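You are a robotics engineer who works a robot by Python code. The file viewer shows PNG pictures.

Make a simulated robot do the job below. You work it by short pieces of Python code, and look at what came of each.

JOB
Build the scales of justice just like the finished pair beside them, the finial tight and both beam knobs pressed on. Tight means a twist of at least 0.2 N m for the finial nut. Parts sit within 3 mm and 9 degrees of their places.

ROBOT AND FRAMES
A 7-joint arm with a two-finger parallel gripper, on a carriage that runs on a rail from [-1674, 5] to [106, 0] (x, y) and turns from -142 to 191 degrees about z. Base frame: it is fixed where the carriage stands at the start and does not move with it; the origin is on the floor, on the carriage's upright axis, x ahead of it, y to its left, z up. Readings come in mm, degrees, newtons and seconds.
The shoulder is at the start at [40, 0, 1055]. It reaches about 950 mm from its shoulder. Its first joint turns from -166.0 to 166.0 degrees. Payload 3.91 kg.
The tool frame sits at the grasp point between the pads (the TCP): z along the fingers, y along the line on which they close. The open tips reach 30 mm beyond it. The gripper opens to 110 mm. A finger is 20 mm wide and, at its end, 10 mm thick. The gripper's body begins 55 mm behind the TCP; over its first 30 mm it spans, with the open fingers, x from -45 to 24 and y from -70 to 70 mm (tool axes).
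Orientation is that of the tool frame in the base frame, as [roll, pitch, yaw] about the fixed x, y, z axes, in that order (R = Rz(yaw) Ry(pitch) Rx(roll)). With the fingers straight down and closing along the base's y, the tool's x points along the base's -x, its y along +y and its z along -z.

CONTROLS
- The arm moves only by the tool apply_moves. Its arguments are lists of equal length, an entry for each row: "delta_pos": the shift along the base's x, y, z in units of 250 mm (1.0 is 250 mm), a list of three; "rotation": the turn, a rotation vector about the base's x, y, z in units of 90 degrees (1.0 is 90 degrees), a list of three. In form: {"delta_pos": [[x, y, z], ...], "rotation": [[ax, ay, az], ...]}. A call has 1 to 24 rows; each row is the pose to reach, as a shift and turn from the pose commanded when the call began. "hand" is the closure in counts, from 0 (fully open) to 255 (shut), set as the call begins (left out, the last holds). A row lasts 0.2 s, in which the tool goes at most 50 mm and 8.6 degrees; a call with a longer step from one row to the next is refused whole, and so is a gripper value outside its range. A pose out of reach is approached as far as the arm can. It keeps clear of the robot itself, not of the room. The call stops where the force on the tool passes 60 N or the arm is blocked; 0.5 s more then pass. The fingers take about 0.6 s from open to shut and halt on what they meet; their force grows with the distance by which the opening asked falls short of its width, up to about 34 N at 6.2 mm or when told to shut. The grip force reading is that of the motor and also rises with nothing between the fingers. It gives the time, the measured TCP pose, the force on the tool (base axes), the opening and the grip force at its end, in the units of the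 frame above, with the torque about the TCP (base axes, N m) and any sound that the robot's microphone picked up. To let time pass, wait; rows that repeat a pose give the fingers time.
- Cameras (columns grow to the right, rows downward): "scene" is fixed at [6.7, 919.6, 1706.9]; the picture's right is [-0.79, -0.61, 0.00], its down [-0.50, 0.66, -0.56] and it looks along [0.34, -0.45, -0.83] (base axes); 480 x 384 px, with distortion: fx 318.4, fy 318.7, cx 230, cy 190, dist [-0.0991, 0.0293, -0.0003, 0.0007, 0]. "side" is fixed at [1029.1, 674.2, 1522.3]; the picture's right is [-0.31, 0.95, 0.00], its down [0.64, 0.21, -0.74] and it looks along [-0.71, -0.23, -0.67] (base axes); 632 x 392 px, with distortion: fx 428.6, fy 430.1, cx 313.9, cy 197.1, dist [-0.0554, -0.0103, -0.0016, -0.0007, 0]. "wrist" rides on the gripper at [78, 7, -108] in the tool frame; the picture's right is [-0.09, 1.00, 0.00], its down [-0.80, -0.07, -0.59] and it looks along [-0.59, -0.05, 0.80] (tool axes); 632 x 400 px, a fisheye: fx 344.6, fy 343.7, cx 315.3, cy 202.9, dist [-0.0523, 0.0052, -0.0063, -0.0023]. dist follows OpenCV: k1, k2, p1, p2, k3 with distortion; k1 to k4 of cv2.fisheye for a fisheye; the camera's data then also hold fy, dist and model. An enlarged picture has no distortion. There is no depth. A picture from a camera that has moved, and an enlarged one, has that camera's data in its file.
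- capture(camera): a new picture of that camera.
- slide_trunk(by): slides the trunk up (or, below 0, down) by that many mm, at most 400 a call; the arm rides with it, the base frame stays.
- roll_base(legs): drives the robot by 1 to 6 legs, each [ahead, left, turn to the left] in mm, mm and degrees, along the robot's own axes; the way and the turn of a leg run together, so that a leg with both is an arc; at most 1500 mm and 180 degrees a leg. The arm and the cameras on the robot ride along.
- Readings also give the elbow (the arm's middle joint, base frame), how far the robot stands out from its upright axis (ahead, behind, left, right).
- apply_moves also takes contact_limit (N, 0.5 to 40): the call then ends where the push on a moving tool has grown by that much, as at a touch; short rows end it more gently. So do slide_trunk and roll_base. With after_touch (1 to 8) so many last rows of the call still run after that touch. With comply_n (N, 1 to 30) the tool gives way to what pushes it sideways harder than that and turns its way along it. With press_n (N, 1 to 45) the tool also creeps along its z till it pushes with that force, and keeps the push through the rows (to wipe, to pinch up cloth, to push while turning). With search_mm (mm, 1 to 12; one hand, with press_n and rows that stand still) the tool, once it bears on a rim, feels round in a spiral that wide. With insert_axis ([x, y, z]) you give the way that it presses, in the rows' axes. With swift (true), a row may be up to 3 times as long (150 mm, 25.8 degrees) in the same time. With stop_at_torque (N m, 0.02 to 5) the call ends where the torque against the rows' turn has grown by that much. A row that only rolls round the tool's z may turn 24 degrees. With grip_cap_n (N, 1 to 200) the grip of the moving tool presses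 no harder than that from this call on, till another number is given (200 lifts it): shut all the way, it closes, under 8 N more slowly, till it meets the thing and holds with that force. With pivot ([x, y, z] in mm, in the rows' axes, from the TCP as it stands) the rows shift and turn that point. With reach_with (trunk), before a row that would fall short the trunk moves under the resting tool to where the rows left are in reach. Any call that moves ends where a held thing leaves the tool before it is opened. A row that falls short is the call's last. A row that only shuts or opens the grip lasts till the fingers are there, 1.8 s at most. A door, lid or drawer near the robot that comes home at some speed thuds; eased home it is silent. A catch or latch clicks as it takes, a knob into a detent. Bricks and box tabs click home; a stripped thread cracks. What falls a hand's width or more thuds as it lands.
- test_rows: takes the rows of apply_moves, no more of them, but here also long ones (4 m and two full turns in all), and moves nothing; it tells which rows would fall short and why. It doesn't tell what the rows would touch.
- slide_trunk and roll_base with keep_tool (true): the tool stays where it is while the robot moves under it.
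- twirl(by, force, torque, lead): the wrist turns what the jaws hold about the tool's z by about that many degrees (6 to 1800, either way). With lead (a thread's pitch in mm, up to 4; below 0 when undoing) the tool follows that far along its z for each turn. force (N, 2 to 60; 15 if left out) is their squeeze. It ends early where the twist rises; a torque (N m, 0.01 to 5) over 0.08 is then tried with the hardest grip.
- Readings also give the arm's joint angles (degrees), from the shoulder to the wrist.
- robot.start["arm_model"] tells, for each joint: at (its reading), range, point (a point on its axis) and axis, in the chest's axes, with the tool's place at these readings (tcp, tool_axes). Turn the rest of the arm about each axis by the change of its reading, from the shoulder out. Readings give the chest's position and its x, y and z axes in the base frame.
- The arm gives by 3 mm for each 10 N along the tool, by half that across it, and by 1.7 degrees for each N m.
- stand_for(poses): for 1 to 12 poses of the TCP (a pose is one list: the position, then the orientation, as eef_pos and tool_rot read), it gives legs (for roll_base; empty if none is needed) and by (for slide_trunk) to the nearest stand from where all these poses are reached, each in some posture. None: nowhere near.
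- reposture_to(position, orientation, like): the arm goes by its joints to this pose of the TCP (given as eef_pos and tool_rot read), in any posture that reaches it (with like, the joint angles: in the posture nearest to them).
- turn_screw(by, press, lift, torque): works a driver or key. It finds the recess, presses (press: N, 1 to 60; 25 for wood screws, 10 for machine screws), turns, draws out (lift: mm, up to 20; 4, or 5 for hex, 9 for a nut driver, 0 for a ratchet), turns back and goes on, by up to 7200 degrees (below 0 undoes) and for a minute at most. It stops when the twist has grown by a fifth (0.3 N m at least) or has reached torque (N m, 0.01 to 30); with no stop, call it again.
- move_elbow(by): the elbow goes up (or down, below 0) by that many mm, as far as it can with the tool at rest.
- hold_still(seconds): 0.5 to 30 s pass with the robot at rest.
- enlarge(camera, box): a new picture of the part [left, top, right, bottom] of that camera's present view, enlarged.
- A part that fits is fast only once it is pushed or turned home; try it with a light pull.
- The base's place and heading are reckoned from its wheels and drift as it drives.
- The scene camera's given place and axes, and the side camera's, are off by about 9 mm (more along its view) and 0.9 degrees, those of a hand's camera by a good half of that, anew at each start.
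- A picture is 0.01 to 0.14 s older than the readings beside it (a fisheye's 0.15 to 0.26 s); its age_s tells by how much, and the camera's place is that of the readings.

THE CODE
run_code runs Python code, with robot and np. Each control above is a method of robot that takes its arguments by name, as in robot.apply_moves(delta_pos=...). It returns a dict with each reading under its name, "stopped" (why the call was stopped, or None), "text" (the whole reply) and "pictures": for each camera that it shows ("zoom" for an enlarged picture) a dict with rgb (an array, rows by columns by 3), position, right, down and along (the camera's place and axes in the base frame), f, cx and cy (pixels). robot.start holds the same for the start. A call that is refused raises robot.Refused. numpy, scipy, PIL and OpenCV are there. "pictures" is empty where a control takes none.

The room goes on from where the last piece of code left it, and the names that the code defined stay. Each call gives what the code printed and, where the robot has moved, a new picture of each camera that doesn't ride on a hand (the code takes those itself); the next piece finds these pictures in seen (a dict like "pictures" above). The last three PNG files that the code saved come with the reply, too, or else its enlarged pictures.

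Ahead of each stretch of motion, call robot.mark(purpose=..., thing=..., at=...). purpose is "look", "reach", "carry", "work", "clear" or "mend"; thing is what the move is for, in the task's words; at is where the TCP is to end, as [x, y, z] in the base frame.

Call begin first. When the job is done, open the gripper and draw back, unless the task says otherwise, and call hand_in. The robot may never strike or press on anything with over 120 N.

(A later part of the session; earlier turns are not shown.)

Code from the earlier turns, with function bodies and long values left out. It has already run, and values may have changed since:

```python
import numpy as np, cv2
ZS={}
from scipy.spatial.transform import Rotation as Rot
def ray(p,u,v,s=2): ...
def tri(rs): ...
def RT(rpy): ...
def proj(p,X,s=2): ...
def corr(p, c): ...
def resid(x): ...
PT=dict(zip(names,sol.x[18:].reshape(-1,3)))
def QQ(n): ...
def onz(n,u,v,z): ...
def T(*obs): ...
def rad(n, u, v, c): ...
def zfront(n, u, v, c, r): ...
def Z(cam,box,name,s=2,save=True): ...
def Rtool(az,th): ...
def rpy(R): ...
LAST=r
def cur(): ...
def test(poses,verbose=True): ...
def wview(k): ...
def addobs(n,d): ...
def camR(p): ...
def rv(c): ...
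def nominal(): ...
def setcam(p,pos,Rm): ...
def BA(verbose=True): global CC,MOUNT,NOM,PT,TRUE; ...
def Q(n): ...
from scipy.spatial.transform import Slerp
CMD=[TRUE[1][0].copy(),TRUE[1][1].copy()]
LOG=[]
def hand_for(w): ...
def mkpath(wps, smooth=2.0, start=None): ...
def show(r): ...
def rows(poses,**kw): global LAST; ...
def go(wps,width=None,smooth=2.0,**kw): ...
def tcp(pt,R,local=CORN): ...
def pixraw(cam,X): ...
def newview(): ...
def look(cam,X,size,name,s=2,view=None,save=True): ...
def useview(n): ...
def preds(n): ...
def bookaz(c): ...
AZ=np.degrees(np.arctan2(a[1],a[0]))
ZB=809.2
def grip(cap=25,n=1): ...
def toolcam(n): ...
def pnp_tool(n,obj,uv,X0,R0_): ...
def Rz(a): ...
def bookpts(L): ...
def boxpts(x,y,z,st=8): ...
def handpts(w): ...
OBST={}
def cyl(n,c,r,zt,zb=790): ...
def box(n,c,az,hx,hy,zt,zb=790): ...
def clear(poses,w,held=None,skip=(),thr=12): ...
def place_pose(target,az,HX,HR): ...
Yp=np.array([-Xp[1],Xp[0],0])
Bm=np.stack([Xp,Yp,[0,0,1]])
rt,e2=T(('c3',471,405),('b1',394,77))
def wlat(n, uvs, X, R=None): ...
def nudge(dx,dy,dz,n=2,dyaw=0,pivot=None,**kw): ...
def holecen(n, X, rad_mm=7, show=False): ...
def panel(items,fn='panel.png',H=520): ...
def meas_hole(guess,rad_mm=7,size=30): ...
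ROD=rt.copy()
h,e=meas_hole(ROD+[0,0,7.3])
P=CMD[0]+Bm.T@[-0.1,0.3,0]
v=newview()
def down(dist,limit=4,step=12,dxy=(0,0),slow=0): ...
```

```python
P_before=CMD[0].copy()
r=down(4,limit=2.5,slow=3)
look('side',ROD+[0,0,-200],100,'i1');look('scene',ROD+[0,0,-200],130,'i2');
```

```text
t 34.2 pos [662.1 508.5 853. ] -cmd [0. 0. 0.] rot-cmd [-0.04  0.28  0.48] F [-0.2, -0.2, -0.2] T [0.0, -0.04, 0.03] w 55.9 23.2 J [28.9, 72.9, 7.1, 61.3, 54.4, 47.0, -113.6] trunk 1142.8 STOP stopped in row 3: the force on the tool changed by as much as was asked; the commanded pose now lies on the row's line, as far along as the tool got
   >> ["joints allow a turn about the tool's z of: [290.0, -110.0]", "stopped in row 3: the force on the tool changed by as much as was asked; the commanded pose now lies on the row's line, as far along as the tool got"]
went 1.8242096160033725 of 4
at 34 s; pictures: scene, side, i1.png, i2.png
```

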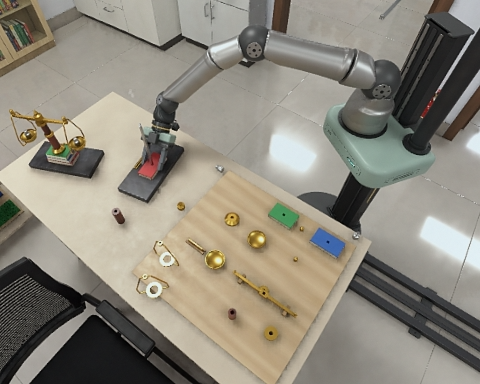

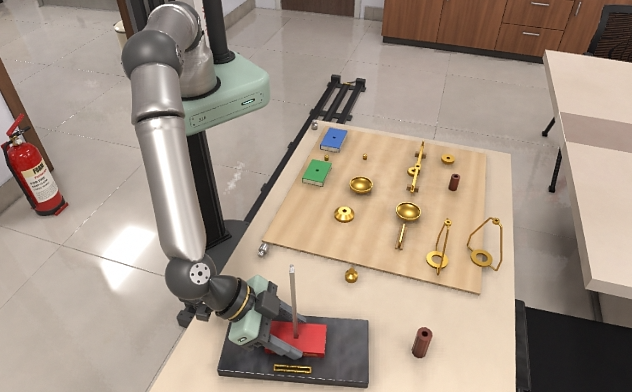

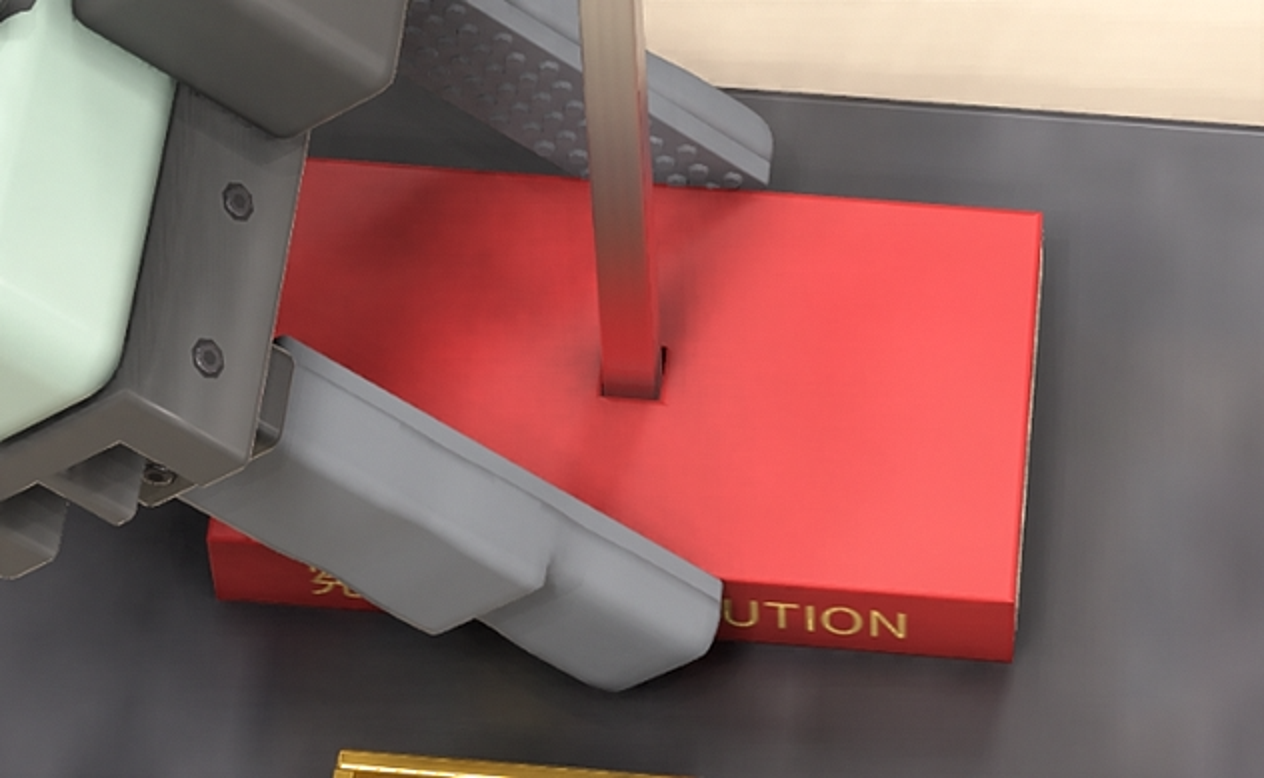

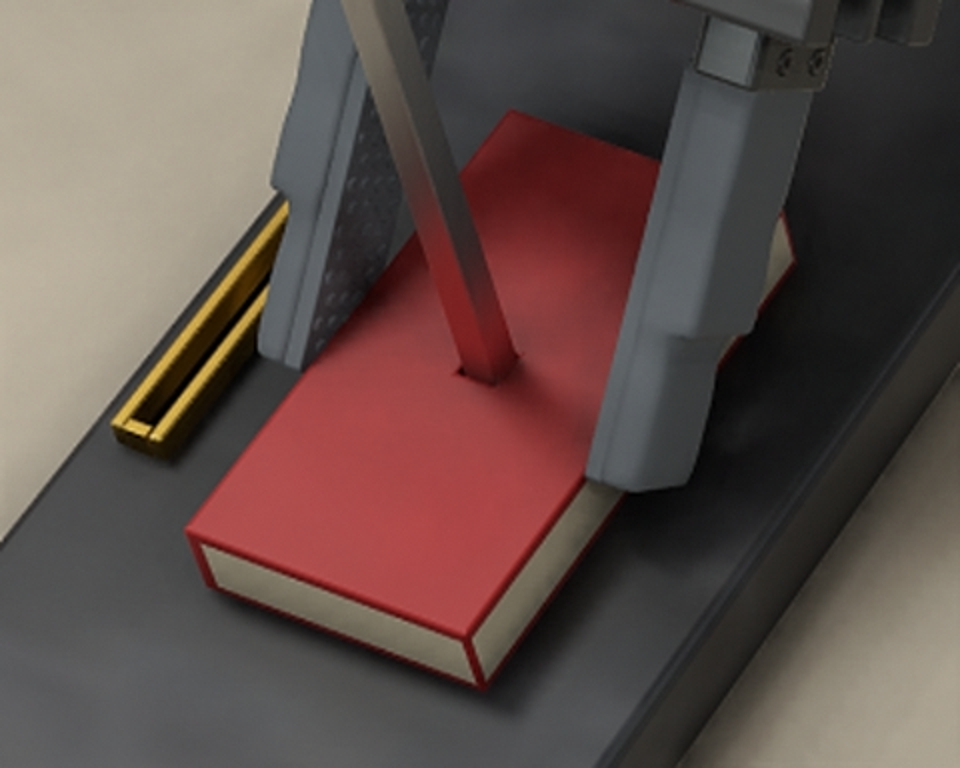

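```python
CMD[0]=P_before+[0,0,-0.4]
print(T(('i1',1013,601),('i2',186,531)),T(('i1',1043,213),('i2',470,637)))
def rows(poses,**kw):
    global LAST
    P,R=CMD[0].copy(),CMD[1].copy();off=np.array(LAST['eef_pos'])-P
    dp=[[float(x) for x in (np.array(p)-P)/250] for p,_ in poses]
    dr=[[float(x) for x in Rot.from_matrix(Rm@R.T).as_rotvec()/(np.pi/2)] for _,Rm in poses]
    r=robot.apply_moves(delta_pos=dp,rotation=dr,**kw);LAST=r;E=np.array(r['eef_pos'],float)-off
    if any(k in kw for k in('press_n','comply_n','search_mm')): CMD[0],CMD[1]=E,poses[-1][1]
    elif r['stopped']:
        pl=[P]+[np.array(p,float) for p,_ in poses];rl=[R]+[m for _,m in poses];best=None
        for i in range(len(pl)-1):
            d=pl[i+1]-pl[i];t=np.clip((E-pl[i])@d/max(d@d,1e-9),0,1);q=pl[i]+t*d
            if best is None or np.linalg.norm(q-E)<best[0]: best=(np.linalg.norm(q-E),q,Slerp([0,1],Rot.from_matrix([rl[i],rl[i+1]]))(t).as_matrix())
        CMD[0],CMD[1]=best[1],best[2]
    else: CMD[0],CMD[1]=np.array(poses[-1][0],float),poses[-1][1]
    LOG.append((r['t'],CMD[0].copy(),np.array(r['eef_pos'])));show(r);return r
def show(r):
    P,R=np.array(r['eef_pos']),RT(r['tool_rot'])
    print('t',r['t'],'pos',P,'-cmd',P-CMD[0],np.degrees(Rot.from_matrix(R@CMD[1].T).as_rotvec()),'F',r['contact_force'],'T',r['wrist_torque'],'w',r['width'],r['finger_force'],'J',r['joint angles'],'STOP '+r['stopped'][:200] if r['stopped'] else '')
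    known=('t:','eef_pos','tool_rot','contact_force','wrist_torque','width','finger_force','joint angles','elbow','trunk travel','robot x','stands out','chest','joints allow','stopped in')
    ex=[l for l in r['text'].split('\n') if not l.startswith(known)]
    if ex: print('   >>',ex)
def mark(p,t,at): robot.mark(purpose=p,thing=t,at=[round(float(x),1) for x in at])
def release(w): return rows([(CMD[0],CMD[1])],hand=hand_for(w))
def safe(wps,w,held=None,skip=(),lim=3,start=None):
    return not {k for k,b in clear(mkpath(wps,start=start),w,held,skip).items() if b[0]<lim}
Rg=Rtool(0.0,45);Pg=tcp([*PT['blue_hole'][:2],ZB+2.5],Rg)
back=CMD[0]-CMD[1][:,2]*50
wps=[(back,None,25),(back+[-60,-25,45],Rtool(90,45)),(Pg+[40,0,75],Rg),(Pg+[0,0,35],Rg,30),(Pg+[0,0,6],Rg,20),(Pg,Rg,6)]
if safe(wps,72,skip=('blue','base')):
    mark('clear','red book',back);release(66)
    mark('reach','blue book',Pg);go(wps,width=72)
    v=newview();look('wrist',PT['blue_hole'],120,'p',view=v,s=1);print(proj(Q('p'),PT['blue_hole'],1))
```

```text
(array([673.99, 578.11, 838.8 ]), [0.0, 0.0]) (array([619.58, 565.64, 838.54]), [0.4, 0.4])
clearance {} of 23
t 34.8 pos [662.1 508.4 852.9] -cmd [-1.48 -1.15 -1.52] [-0.01  0.14 -0.26] F [0.2, 0.2, 0.1] T [0.02, -0.01, 0.0] w 65.5 0.2 J [28.9, 72.7, 7.2, 61.8, 54.7, 46.4, -113.6] 
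   >> ['mean force: [0.33, 0.16, -0.27]']
t 40.5 pos [  7.8 411.1 838.7] -cmd [-1.17 -1.01 -1.28] [-0.07 -0.2   0.13] F [-0.1, 0.7, 0.9] T [0.01, 0.02, 0.0] w 72.5 0.1 J [-78.3, 56.9, -10.7, 109.6, 144.3, -49.0, -22.1] 
[[313.28 335.28]]
at 40 s; pictures: scene, side, p.png
```

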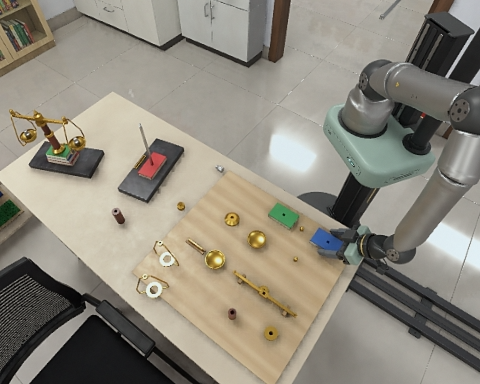

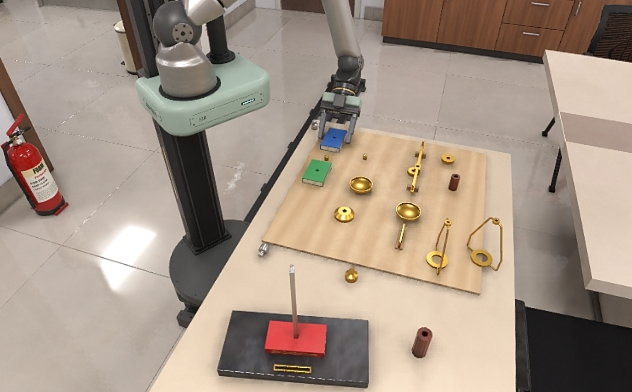

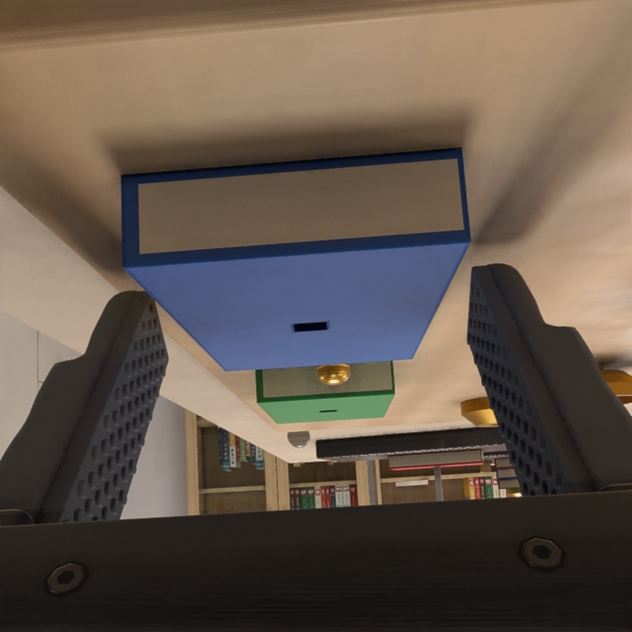

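```python
OBST.pop('blue');box('books',PT['rodbot'],AZ,52,28,840)
grip(25)
look('wrist',PT['blue_hole'],120,'p',view=newview(),s=1);print(proj(Q('p'),PT['blue_hole'],1))
OFF=np.array([2.45,2.75,0])  # x',y' command offset at the rod
if 54<LAST['width']<58:
    HX=CMD[1].T@(np.r_[PT['blue_hole'][:2],825.0]-CMD[0]);HX[1]=0;HR=CMD[1].T@Rz(0.0)
    Pp,Rp=place_pose(ROD+Bm.T@OFF+[0,0,16+4.5],AZ,HX,HR)
    wps=[(CMD[0]+[0,0,50],None,30),([330,430,1040],Rtool(55,45)),(Pp+[-40,-15,16],Rp),(Pp+[-4,-1,5],Rp,20),(Pp,Rp,4)]
    held=HX+boxpts((-47,47),(-28,28),(-16,0))@HR.T
    if safe(wps,56,held,lim=2):
        mark('carry','blue book',Pp+[0,0,-200]);go(wps)
        h,e=meas_hole(ROD+[0,0,20]);print(e,'hole-rod',Bm@(h-ROD))
```

```text
t 41.4 pos [  7.8 411.1 838.8] -cmd [-1.17 -1.01 -1.18] [-0.14 -0.1   0.16] F [-1.0, 0.1, -0.8] T [-0.04, 0.04, 0.02] w 55.7 22.9 J [-78.3, 56.9, -10.7, 109.6, 144.3, -49.0, -22.2] 
   >> ['mean force: [0.22, 0.04, 0.16]']
[[313.28 335.28]]
clearance {'rod': (3.8, 21, [15.0, 4.0, 29.0])} of 22
t 46.3 pos [ 663.1  509.8 1068.9] -cmd [-0.14 -1.37 -1.93] [-0.2  -0.04 -0.1 ] F [0.6, -0.8, -0.3] T [-0.03, 0.02, 0.03] w 55.7 20.5 J [20.3, 52.2, -9.0, 65.6, -121.1, -61.9, 78.7] 
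[0.1, 0.1] hole-rod [ 0.39  2.89 19.13]
at 46 s; pictures: scene, side, p.png, panel.png
```

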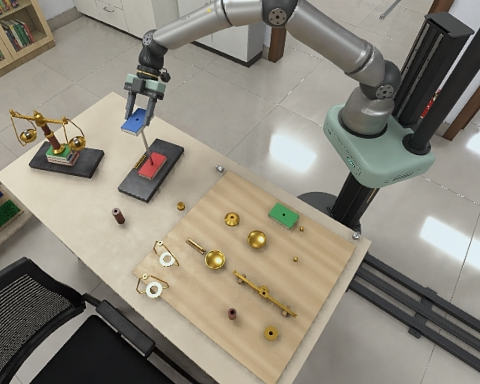

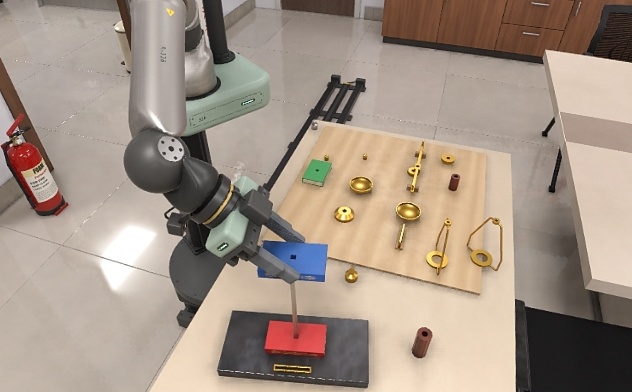

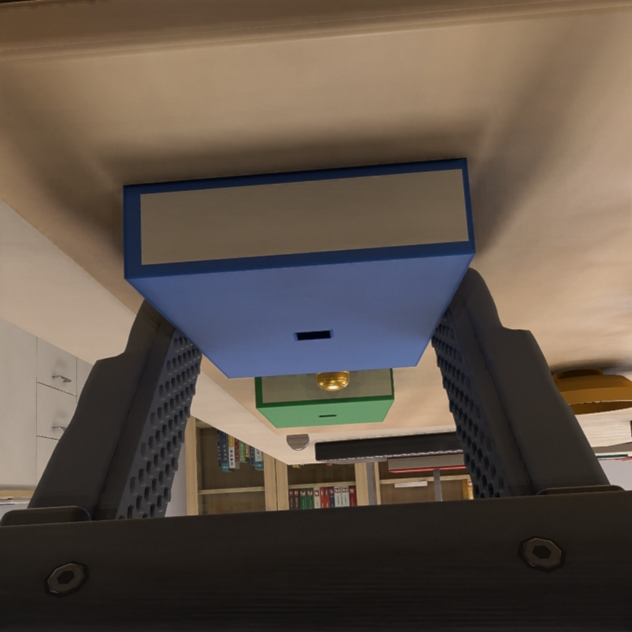

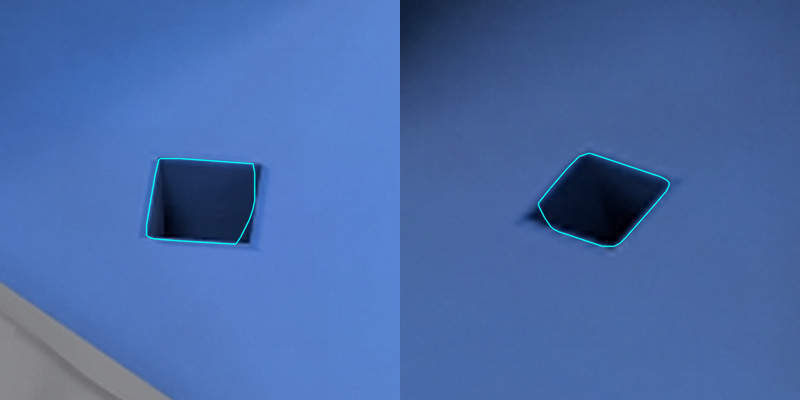

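```python
def meas_hole(guess,rad_mm=7,size=30):
    look('side',guess,50,'hs',save=False);look('scene',guess,80,'hc',save=False);h=np.array(guess,float)
    for it in range(3):
        a=holecen('hs',h,rad_mm);b=holecen('hc',h,rad_mm);h,e=T(('hs',*a[:2]),('hc',*b[:2]))
    panel([('hs',h,size,[a[2]]),('hc',h,size,[b[2]])],H=300);return h,e
def tmatch(ref,new,u,v,half=10,srch=14):
    A=cv2.cvtColor(ZS[ref]['rgb'],cv2.COLOR_RGB2GRAY).astype(np.float32);B=cv2.cvtColor(ZS[new]['rgb'],cv2.COLOR_RGB2GRAY).astype(np.float32)
    x,y=int(round((u+.5)/2-.5)),int(round((v+.5)/2-.5));t=A[y-half:y+half+1,x-half:x+half+1];w=B[y-half-srch:y+half+srch+1,x-half-srch:x+half+srch+1]
    m=cv2.matchTemplate(w,t,cv2.TM_CCOEFF_NORMED);_,sc,_,(i,j)=cv2.minMaxLoc(m)
    sub=lambda a,b,c:0.5*(a-c)/(a-2*b+c)
    dx=i-srch+(sub(*m[j,i-1:i+2]) if 0<i<m.shape[1]-1 else 0);dy=j-srch+(sub(*m[j-1:j+2,i]) if 0<j<m.shape[0]-1 else 0)
    return u+2*dx,v+2*dy,round(sc,2)
def base_shift():
    Z('side',[200,250,450,392],'s3n',save=False)
    for u,v in[(89,629),(849,695),(373,629),(560,644)]:
        a=tmatch('s3','s3n',u,v);print(Bm@(onz('s3n',a[0],a[1],824)-onz('s3',u,v,824)),a[2],end=' | ')
    print()
def meas_rod():
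    Z('side',[245,232,370,295],'c3n',save=False);Z('scene',[105,115,195,207],'b1n',save=False)
    a=tmatch('c3','c3n',471,405,12);b=tmatch('b1','b1n',394,77,7);X,e=T(('c3n',*a[:2]),('b1n',*b[:2]));print('rod',X,e,a[2],b[2],'moved',Bm@(X-rt));return X,min(a[2],b[2])
h,e=meas_hole(ROD+[0,0,20]);print(e,'hole-rod',Bm@(h-ROD));base_shift()
look('wrist',ROD+[0,0,0],120,'i3',view=newview(),s=1);
```

```text
[0.1, 0.1] hole-rod [ 0.45  3.12 19.19]
[ 0. -0.  0.] 1.0 | [0.   0.01 0.  ] 1.0 | [0.03 0.02 0.  ] 1.0 | [-0.01 -0.01  0.  ] 1.0 |
at 46 s; pictures: panel.png, i3.png
```

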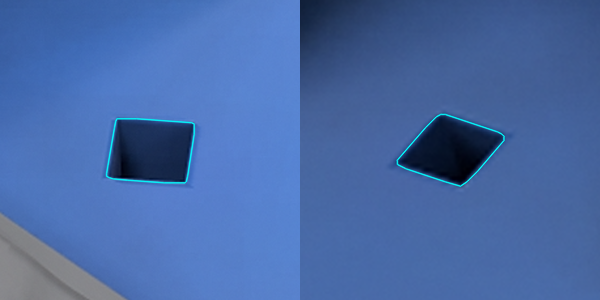

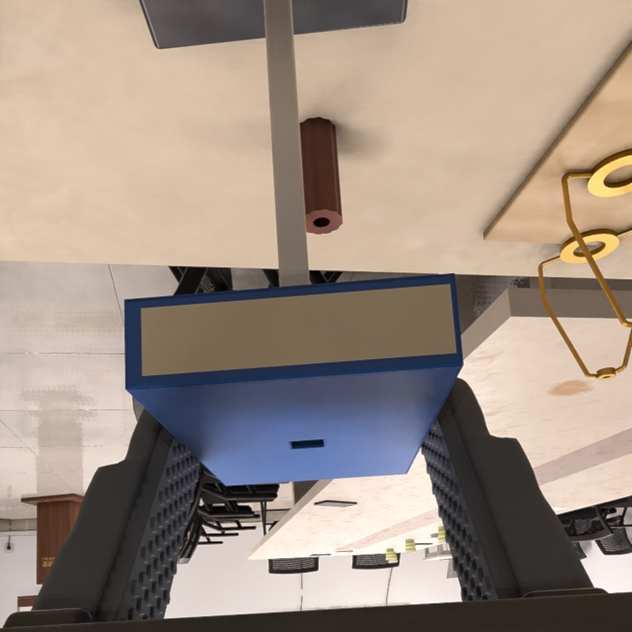

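```python
def onto_stud(h,thick,depth=9.3,limit=4):
    d=Bm@(h-ROD);gap=d[2]-thick;P=CMD[0]+Bm.T@[-d[0],-d[1],0];R=CMD[1].copy()
    z1=max(gap-1.2,0)
    return rows([(P+[0,0,-z1*0.6],R),(P+[0,0,-z1],R),(P+[0,0,-(gap+depth/2)],R),(P+[0,0,-(gap+depth)],R)],contact_limit=limit)
def slide_home(h,thick,zseat,limit=4,over=2.0,corr=True):
    d=Bm@(h-ROD);dist=h[2]-thick-zseat+over;P0_=CMD[0].copy();P=P0_+(Bm.T@[-d[0],-d[1],0] if corr else 0);R=CMD[1].copy()
    zs=[0.7,2,3.5,5.5];rest=dist-5-zs[-1]
    if rest>0: zs+=list(np.linspace(zs[-1],dist-5,int(np.ceil(rest/14))+1)[1:])
    zs+=list(np.linspace(zs[-1],dist,4)[1:])
    r=rows([(P+[0,0,-z],R) for z in zs],contact_limit=limit)
    left=h[2]-thick-zseat-(P0_[2]-CMD[0][2]);print('height over seat',round(left,2));return r,left
r=onto_stud(h,16)
h,e=meas_hole(ROD+[0,0,6.7]);print(e,'hole-rod',Bm@(h-ROD))
if not r['stopped'] and np.abs(Bm@(h-ROD))[:2].max()<1.2:
    r,left=slide_home(h,16,838.7)
    look('side',ROD+[0,0,-190],100,'i1',s=1);
```

```text
t 47.6 pos [ 663.2  507.2 1057. ] -cmd [-0.28 -0.83 -1.34] [ 0.   0.  -0.1] F [-0.1, -0.3, -0.1] T [-0.05, 0.02, 0.0] w 55.7 20.5 J [20.6, 52.8, -8.8, 66.6, -120.4, -61.0, 77.1] 
[0.1, 0.1] hole-rod [-0.11  0.27  6.7 ]
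t 49.2 pos [ 663.   507.5 1053.4] -cmd [-0.64 -0.29 -1.34] [-0.2  -0.04 -0.2 ] F [0.3, -0.4, -1.4] T [-0.03, -0.01, -0.01] w 55.7 20.7 J [20.5, 53.1, -8.9, 66.6, -120.2, -60.9, 76.8] STOP stopped in row 5: the force on the tool changed by as much as was asked; the commanded pose now lies on the row's line, as far along as the tool got
height over seat 183.75
at 49 s; pictures: scene, side, panel.png, i1.png
```

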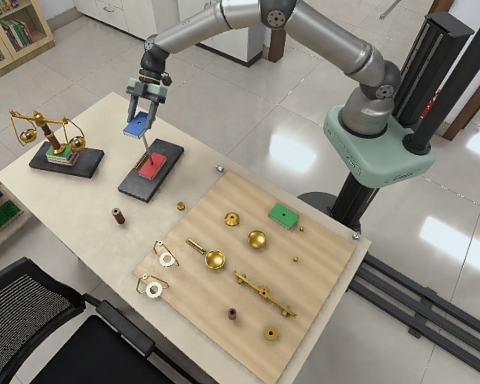

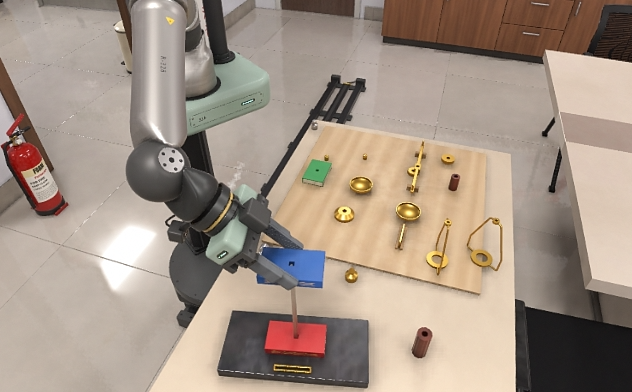

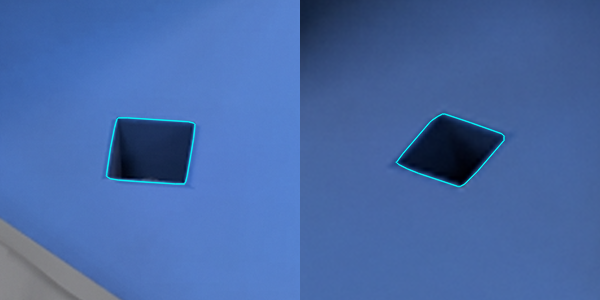

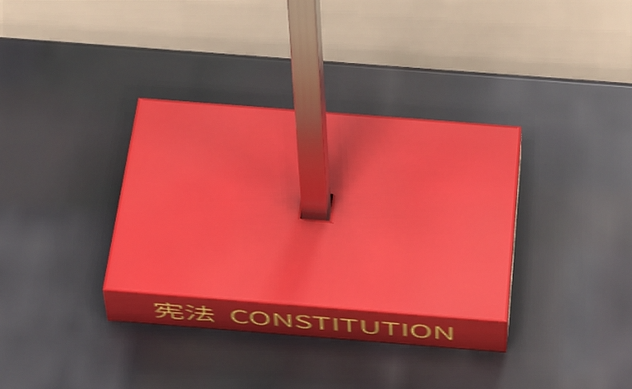

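```python
look('side',ROD+[0,0,3],24,'i1');look('scene',ROD+[0,0,3],40,'i2');look('wrist',ROD+[0,0,-5],120,'i3',view=newview());
```

```text
at 49 s; pictures: i1.png, i2.png, i3.png
```

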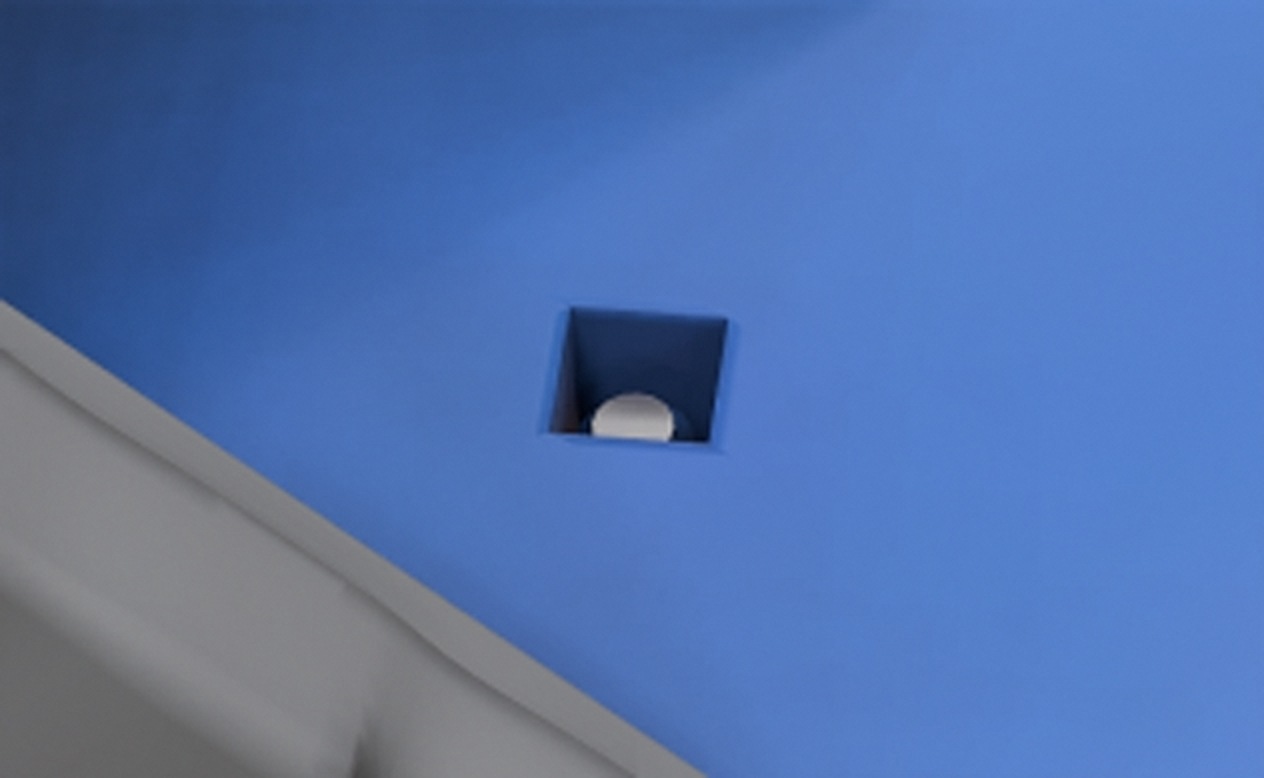

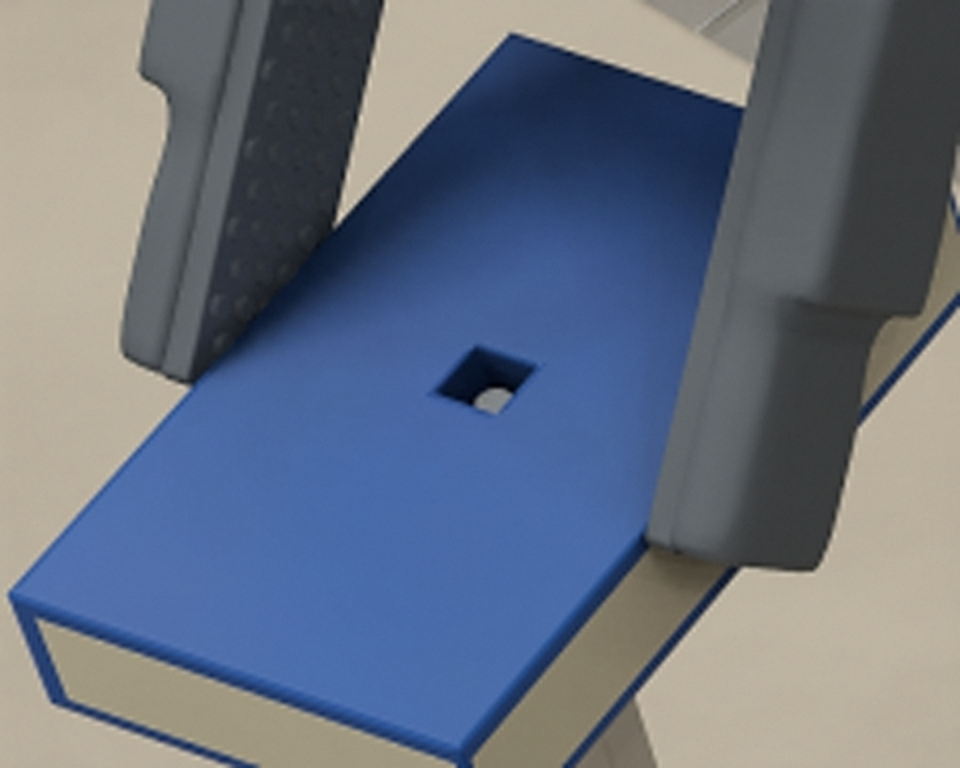

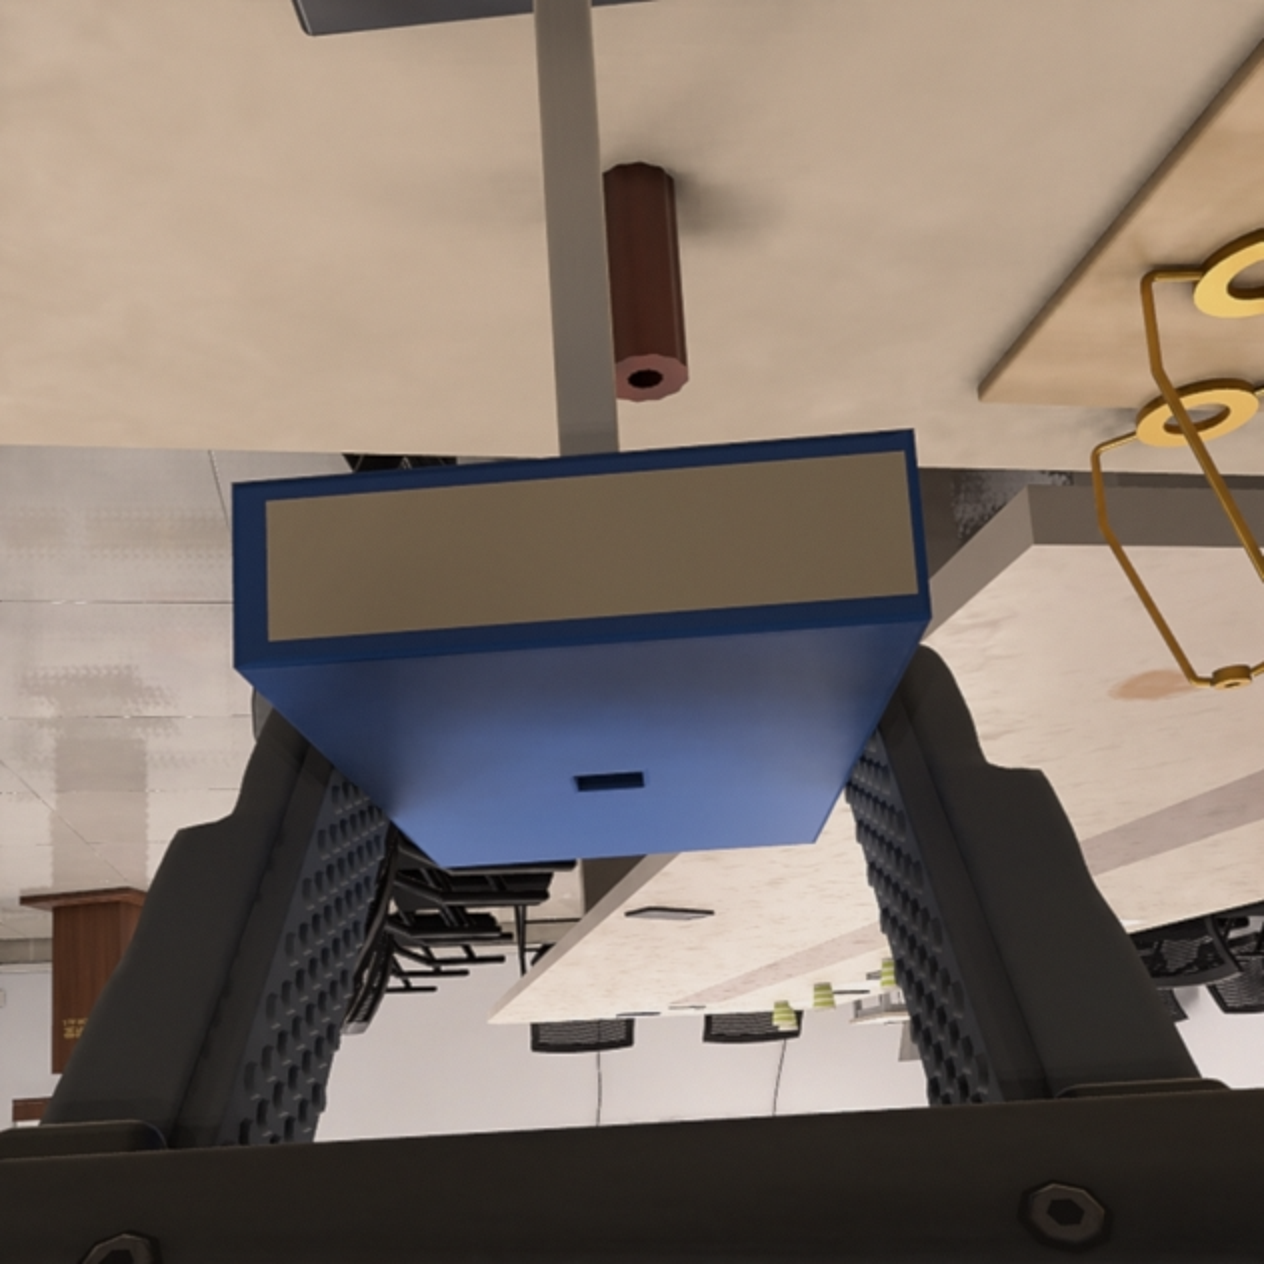

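```python
cs=np.array([(570,307),(728,318),(710,442),(550,433)],float)
h,e=T(('i1',*cs.mean(0)),('i2',486,380.5));s_,e2=T(('i1',632.5,426),('i2',493,404));print(Bm@(h-ROD),e,Bm@(s_-ROD),e2)
print([Bm@(onz('i1',u,v,h[2])-h) for u,v in cs])
a,b,c=onz('i2',10,595,h[2]),onz('i2',463,757,h[2]),onz('i2',511,32,h[2]);print('yaw',np.degrees(np.arctan2(*(a-c)[1::-1])),np.degrees(np.arctan2(*(a-b)[1::-1]))+90)
HX2,HR2=pnp_tool('i3',bookpts(93),[(233,484),(913,429),(235,668),(931,617),(442,867),(816,842),(610,781)],HX,HR)
print('wrist',wlat('i3',[(562,0),(589,453)],CMD[0]+CMD[1]@HX2),wlat('i3',[(562,0),(589,453)],CMD[0]+CMD[1]@(HX2+HR2@[0,0,-16])))
print(Bm@(CMD[1]@HR2)[:,2])
q=Q('i3')
for (u1,v1),(u2,v2) in[((534,0),(590,0)),((559,455),(619,452))]:
    print(rad('i3',u1,v1,CMD[0]+CMD[1]@HX2),rad('i3',u2,v2,CMD[0]+CMD[1]@HX2))
```

```text
[-0.41  0.23  3.39] [0.1, 0.1] [-0.12 -0.11 -0.25] [0.0, 0.0]
[array([-3.82, -3.78,  0.  ]), array([-3.78,  3.94,  0.  ]), array([3.88, 4.01, 0.  ]), array([ 3.98, -3.72,  0.  ])]
yaw 102.93104004768709 102.23733261355027
pnp d [-1.65 -0.06  1.73  0.27 -0.26  0.22] res [ 0.  -0.3 -0.4 -0.3  0.3  0.4 -0.   0.3 -0.7 -0.2  0.5  0.4  0.3 -0.3]
wrist (-0.20018943565319375, np.float64(-0.1218665422786424)) (-0.2457583962580787, np.float64(-0.1218665422786424))
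[ 0. -0.  1.]
(3.51, 938.5) (3.53, 939.0)
(3.7, 999.7) (3.46, 999.8)
at 49 s; pictures: none, as the robot has not moved
```

```python
ROD=ROD+Bm.T@[-0.06,-0.06,0]
r,left=slide_home(h,16,838.7)
if left>5:
    look('side',ROD+[0,0,3],24,'i1');look('scene',ROD+[0,0,3],40,'i2')
else: look('side',ROD+[0,0,-190],100,'i1',s=1);
```

```text
t 57.9 pos [664.2 507.  869.3] -cmd [ 0.15 -0.58  0.59] [-0.18 -0.11 -0.17] F [-0.7, -0.1, 0.2] T [0.02, -0.02, -0.02] w 55.7 20.3 J [22.9, 70.5, -4.6, 63.1, -114.0, -52.0, 63.2] 
height over seat -2.0
at 58 s; pictures: scene, side, i1.png
```

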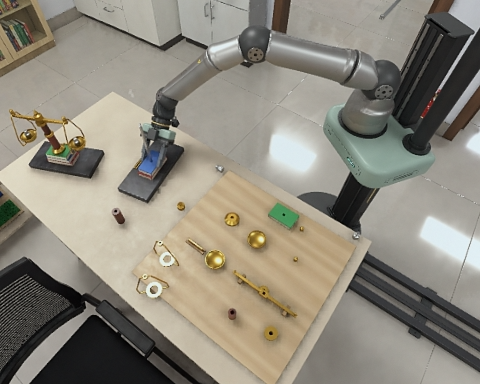

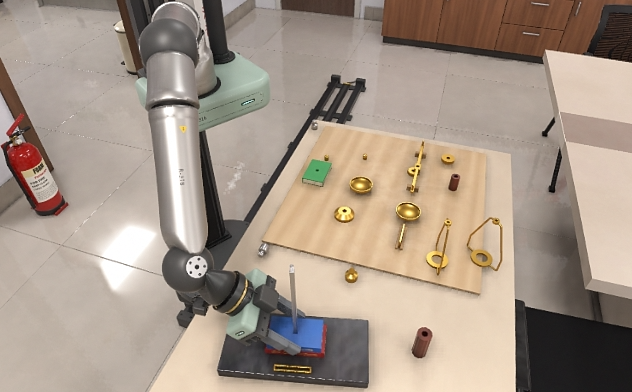

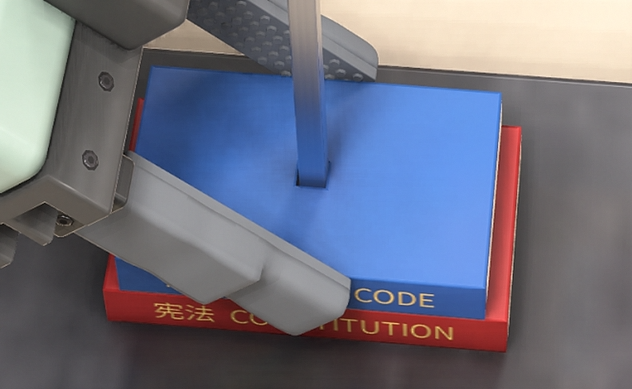

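```python
box('books',PT['rodbot'],AZ,52,28,855)
Rg=Rtool(-0.5,45);Pg=tcp([*PT['green_hole'][:2],ZB+2.5],Rg)
back=CMD[0]-CMD[1][:,2]*50
wps=[(back,None,25),(back+[-60,-25,35],Rtool(88,45)),(Pg+[30,0,70],Rg),(Pg+[0,0,35],Rg,30),(Pg+[0,0,6],Rg,20),(Pg,Rg,6)]
if safe(wps,72,skip=('green','base','books')):
    mark('clear','blue book',back);release(66)
    mark('reach','green book',Pg);go(wps,width=72)
    look('wrist',PT['green_hole'],120,'p',view=newview(),s=1);print(proj(Q('p'),PT['green_hole'],1));meas_rod()
```

```text
clearance {} of 21
t 58.5 pos [663.6 507.1 867.9] -cmd [-0.45 -0.48 -0.81] [-0.08 -0.09 -0.07] F [0.1, -1.2, 0.9] T [-0.01, 0.02, -0.01] w 65.6 0.1 J [23.0, 70.6, -4.6, 63.1, -113.9, -52.0, 63.1] 
   >> ['mean force: [0.2, 0.15, -0.03]']
t 63.0 pos [166.8 409.9 837.2] -cmd [-1.35 -1.75 -2.78] [ 0.   0.1 -0. ] F [-0.6, -0.3, 0.2] T [0.03, -0.01, 0.01] w 71.4 0.1 J [-54.2, 53.4, -4.7, 122.1, 113.6, -43.1, -8.1] 
[[314.28 336.15]]
rod [ 658.34  521.75 1035.34] [0.1, 0.1] 0.99 1.0 moved [-0.  0. -0.]
at 63 s; pictures: scene, side, p.png
```

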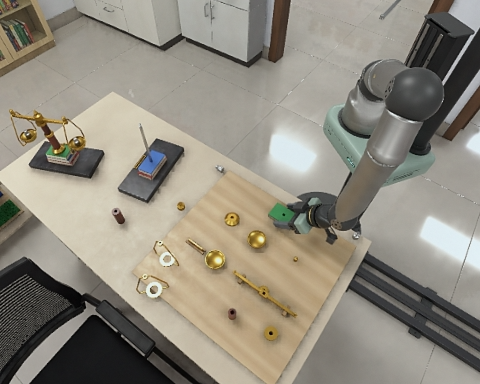

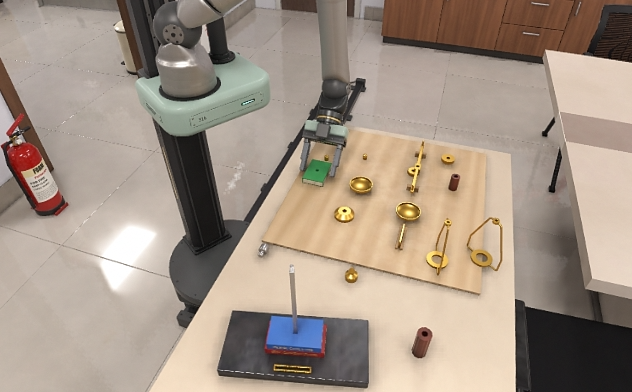

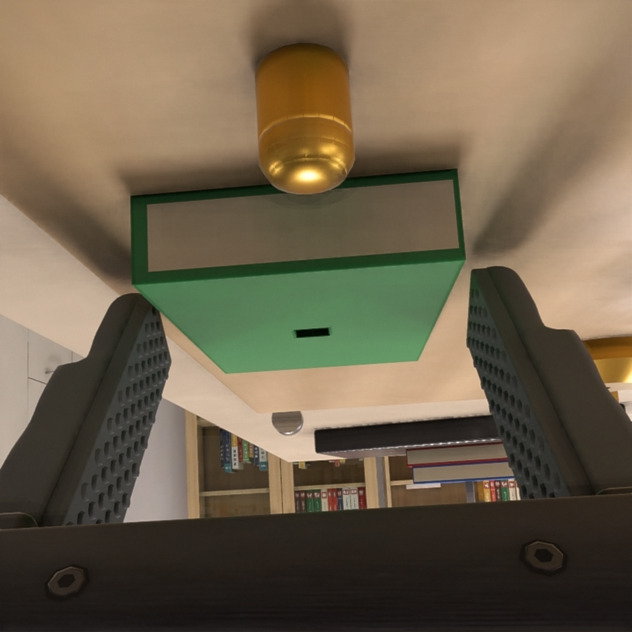

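```python
OBST.pop('green')
grip(25)
OFF=np.array([2.1,2.1,0])
def carry_to_rod(HX,HR,thick,thing,zseat,via,held,w,az=None,lift=50,skip=()):
    Pp,Rp=place_pose(ROD+Bm.T@OFF+[0,0,thick+5.0],AZ if az is None else az,HX,HR)
    wps=[(CMD[0]+[0,0,lift],None,30)]+via(Pp,Rp)+[(Pp+[-30,-10,18],Rp),(Pp+[-4,-1,5],Rp,20),(Pp,Rp,4)]
    if safe(wps,w,held,lim=2,skip=skip):
        mark('carry',thing,Pp+[0,0,zseat-ROD[2]-5]);go(wps);return True
if 54<LAST['width']<58:
    HX=CMD[1].T@(np.r_[PT['green_hole'][:2]+[2.2,0],825.0]-CMD[0]);HX[1]=0;HR=CMD[1].T@Rz(-0.5)
    held=HX+boxpts((-42,42),(-28,28),(-16,0))@HR.T
    if carry_to_rod(HX,HR,16,'green book',854.7,lambda P,R:[([400,440,1050],Rtool(58,45))],held,56):
        h,e=meas_hole(ROD+[0,0,20]);print(e,'hole-rod',Bm@(h-ROD))
```

```text
t 64.3 pos [166.9 410.  837.2] -cmd [-1.25 -1.65 -2.78] [-0.07 -0.1   0.03] F [0.0, -0.1, 1.0] T [0.01, 0.02, 0.01] w 55.5 19.9 J [-54.2, 53.4, -4.7, 122.1, 113.5, -43.1, -8.1] 
   >> ['mean force: [0.02, -0.03, 0.14]']
clearance {'rod': (4.3, 19, [10.0, 4.0, 33.0])} of 20
t 69.1 pos [ 662.1  506.9 1069.2] -cmd [-1.37 -1.35 -2.13] [ 0.03 -0.14 -0.14] F [-0.8, 0.0, 1.0] T [-0.01, -0.02, -0.04] w 55.5 19.9 J [30.1, 51.7, 9.0, 66.5, -135.5, -55.3, 83.8] 
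[0.1, 0.1] hole-rod [-0.39  0.98 19.5 ]
at 69 s; pictures: scene, side, panel.png
```

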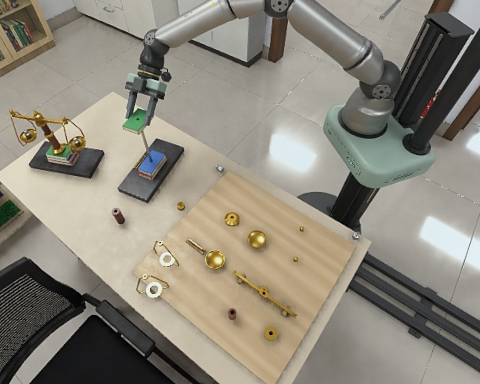

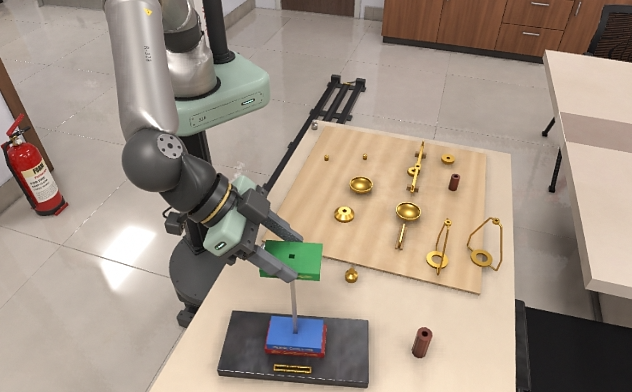

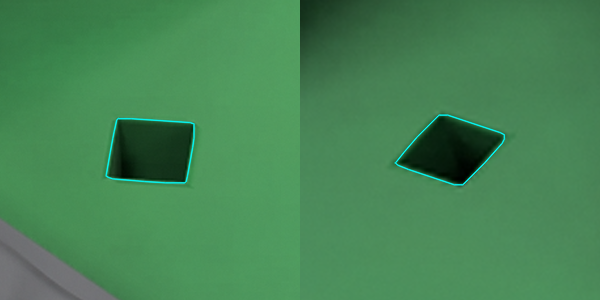

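```python
r=onto_stud(h,16)
h,e=meas_hole(ROD+[0,0,6.7]);print(e,'hole-rod',Bm@(h-ROD))
if not r['stopped'] and np.abs(Bm@(h-ROD))[:2].max()<1.2:
    r,left=slide_home(h,16,854.7)
    if left>5: look('side',ROD+[0,0,3],24,'i1');look('scene',ROD+[0,0,3],40,'i2')
    else: look('side',ROD+[0,0,-175],100,'i1',s=1);
```

```text
t 70.4 pos [ 663.9  506.1 1057.9] -cmd [-0.18 -1.27 -0.63] [ 0.05 -0.21 -0.11] F [-0.8, 0.1, -0.4] T [-0.04, 0.0, 0.0] w 55.5 19.5 J [30.2, 52.7, 9.0, 66.9, -135.0, -54.5, 82.5] 
[0.1, 0.1] hole-rod [0.05 0.25 7.04]
t 78.6 pos [664.8 505.4 883.7] -cmd [ 0.72 -1.72 -1.15] [-0.07 -0.16  0.26] F [-0.4, -0.6, 0.4] T [0.02, 0.06, 0.02] w 55.5 19.7 J [31.8, 69.3, 12.3, 64.0, -132.3, -45.4, 70.1] 
height over seat -2.0
at 79 s; pictures: scene, side, panel.png, i1.png
```

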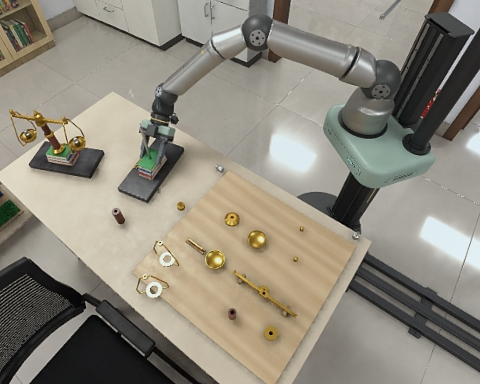

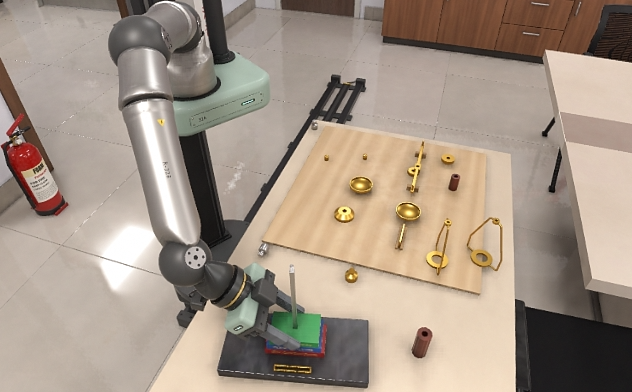

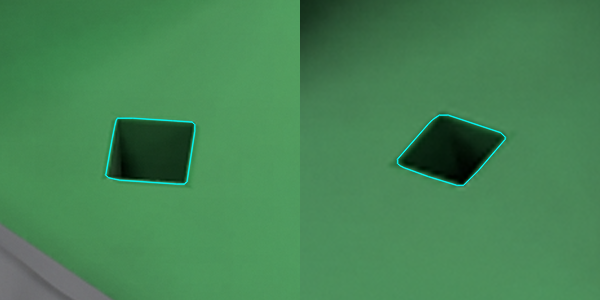

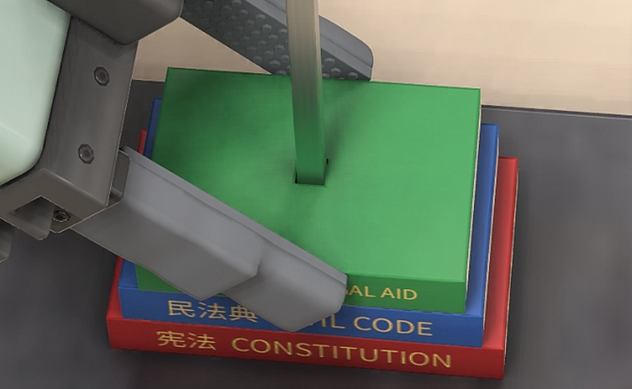

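```python
CMD[0]=CMD[0]-[2.0,1.7,0];OFF=np.array([0.0,0.7,0])
box('books',PT['rodbot'],AZ,52,28,871)
Rg=Rtool(AZ,45);Pg=tcp([*PT['foot'][:2],ZB+1.5],Rg)
back=CMD[0]-CMD[1][:,2]*50
wps=[(back,None,25),(back+[-70,-25,15],Rg),(Pg+[30,0,60],Rg),(Pg+[0,0,32],Rg,30),(Pg+[0,0,5],Rg,18),(Pg,Rg,4)]
if safe(wps,66,skip=('foot','base','books')):
    mark('clear','green book',back);release(66)
    mark('reach','brass foot',Pg);go(wps)
    look('wrist',PT['foot']-[0,0,8],100,'p',view=newview(),s=2);print(proj(Q('p'),[PT['foot'],PT['foot']-[0,0,16]-Yp*24],2));meas_rod()
```

```text
clearance {} of 16
t 79.2 pos [664.5 505.5 882.6] -cmd [ 2.42  0.08 -2.25] [-0.07 -0.16  0.26] F [-0.4, 0.2, -0.4] T [-0.01, 0.02, 0.03] w 65.8 0.1 J [31.8, 69.4, 12.3, 63.9, -132.3, -45.3, 70.0] 
   >> ['mean force: [0.01, -0.09, 0.63]']
t 82.6 pos [314.4 505.2 837.7] -cmd [ 2.12  0.85 -1.28] [-0.34  0.14  0.12] F [-0.2, 0.8, -0.1] T [0.04, -0.01, 0.03] w 65.8 0.1 J [55.3, 91.2, 64.9, 121.5, -135.9, 30.6, 43.6] 
[[636.79 763.85]
 [608.11 487.72]]
rod [ 658.34  521.75 1035.34] [0.1, 0.1] 0.99 1.0 moved [-0.  0.  0.]
at 83 s; pictures: scene, side, p.png
```

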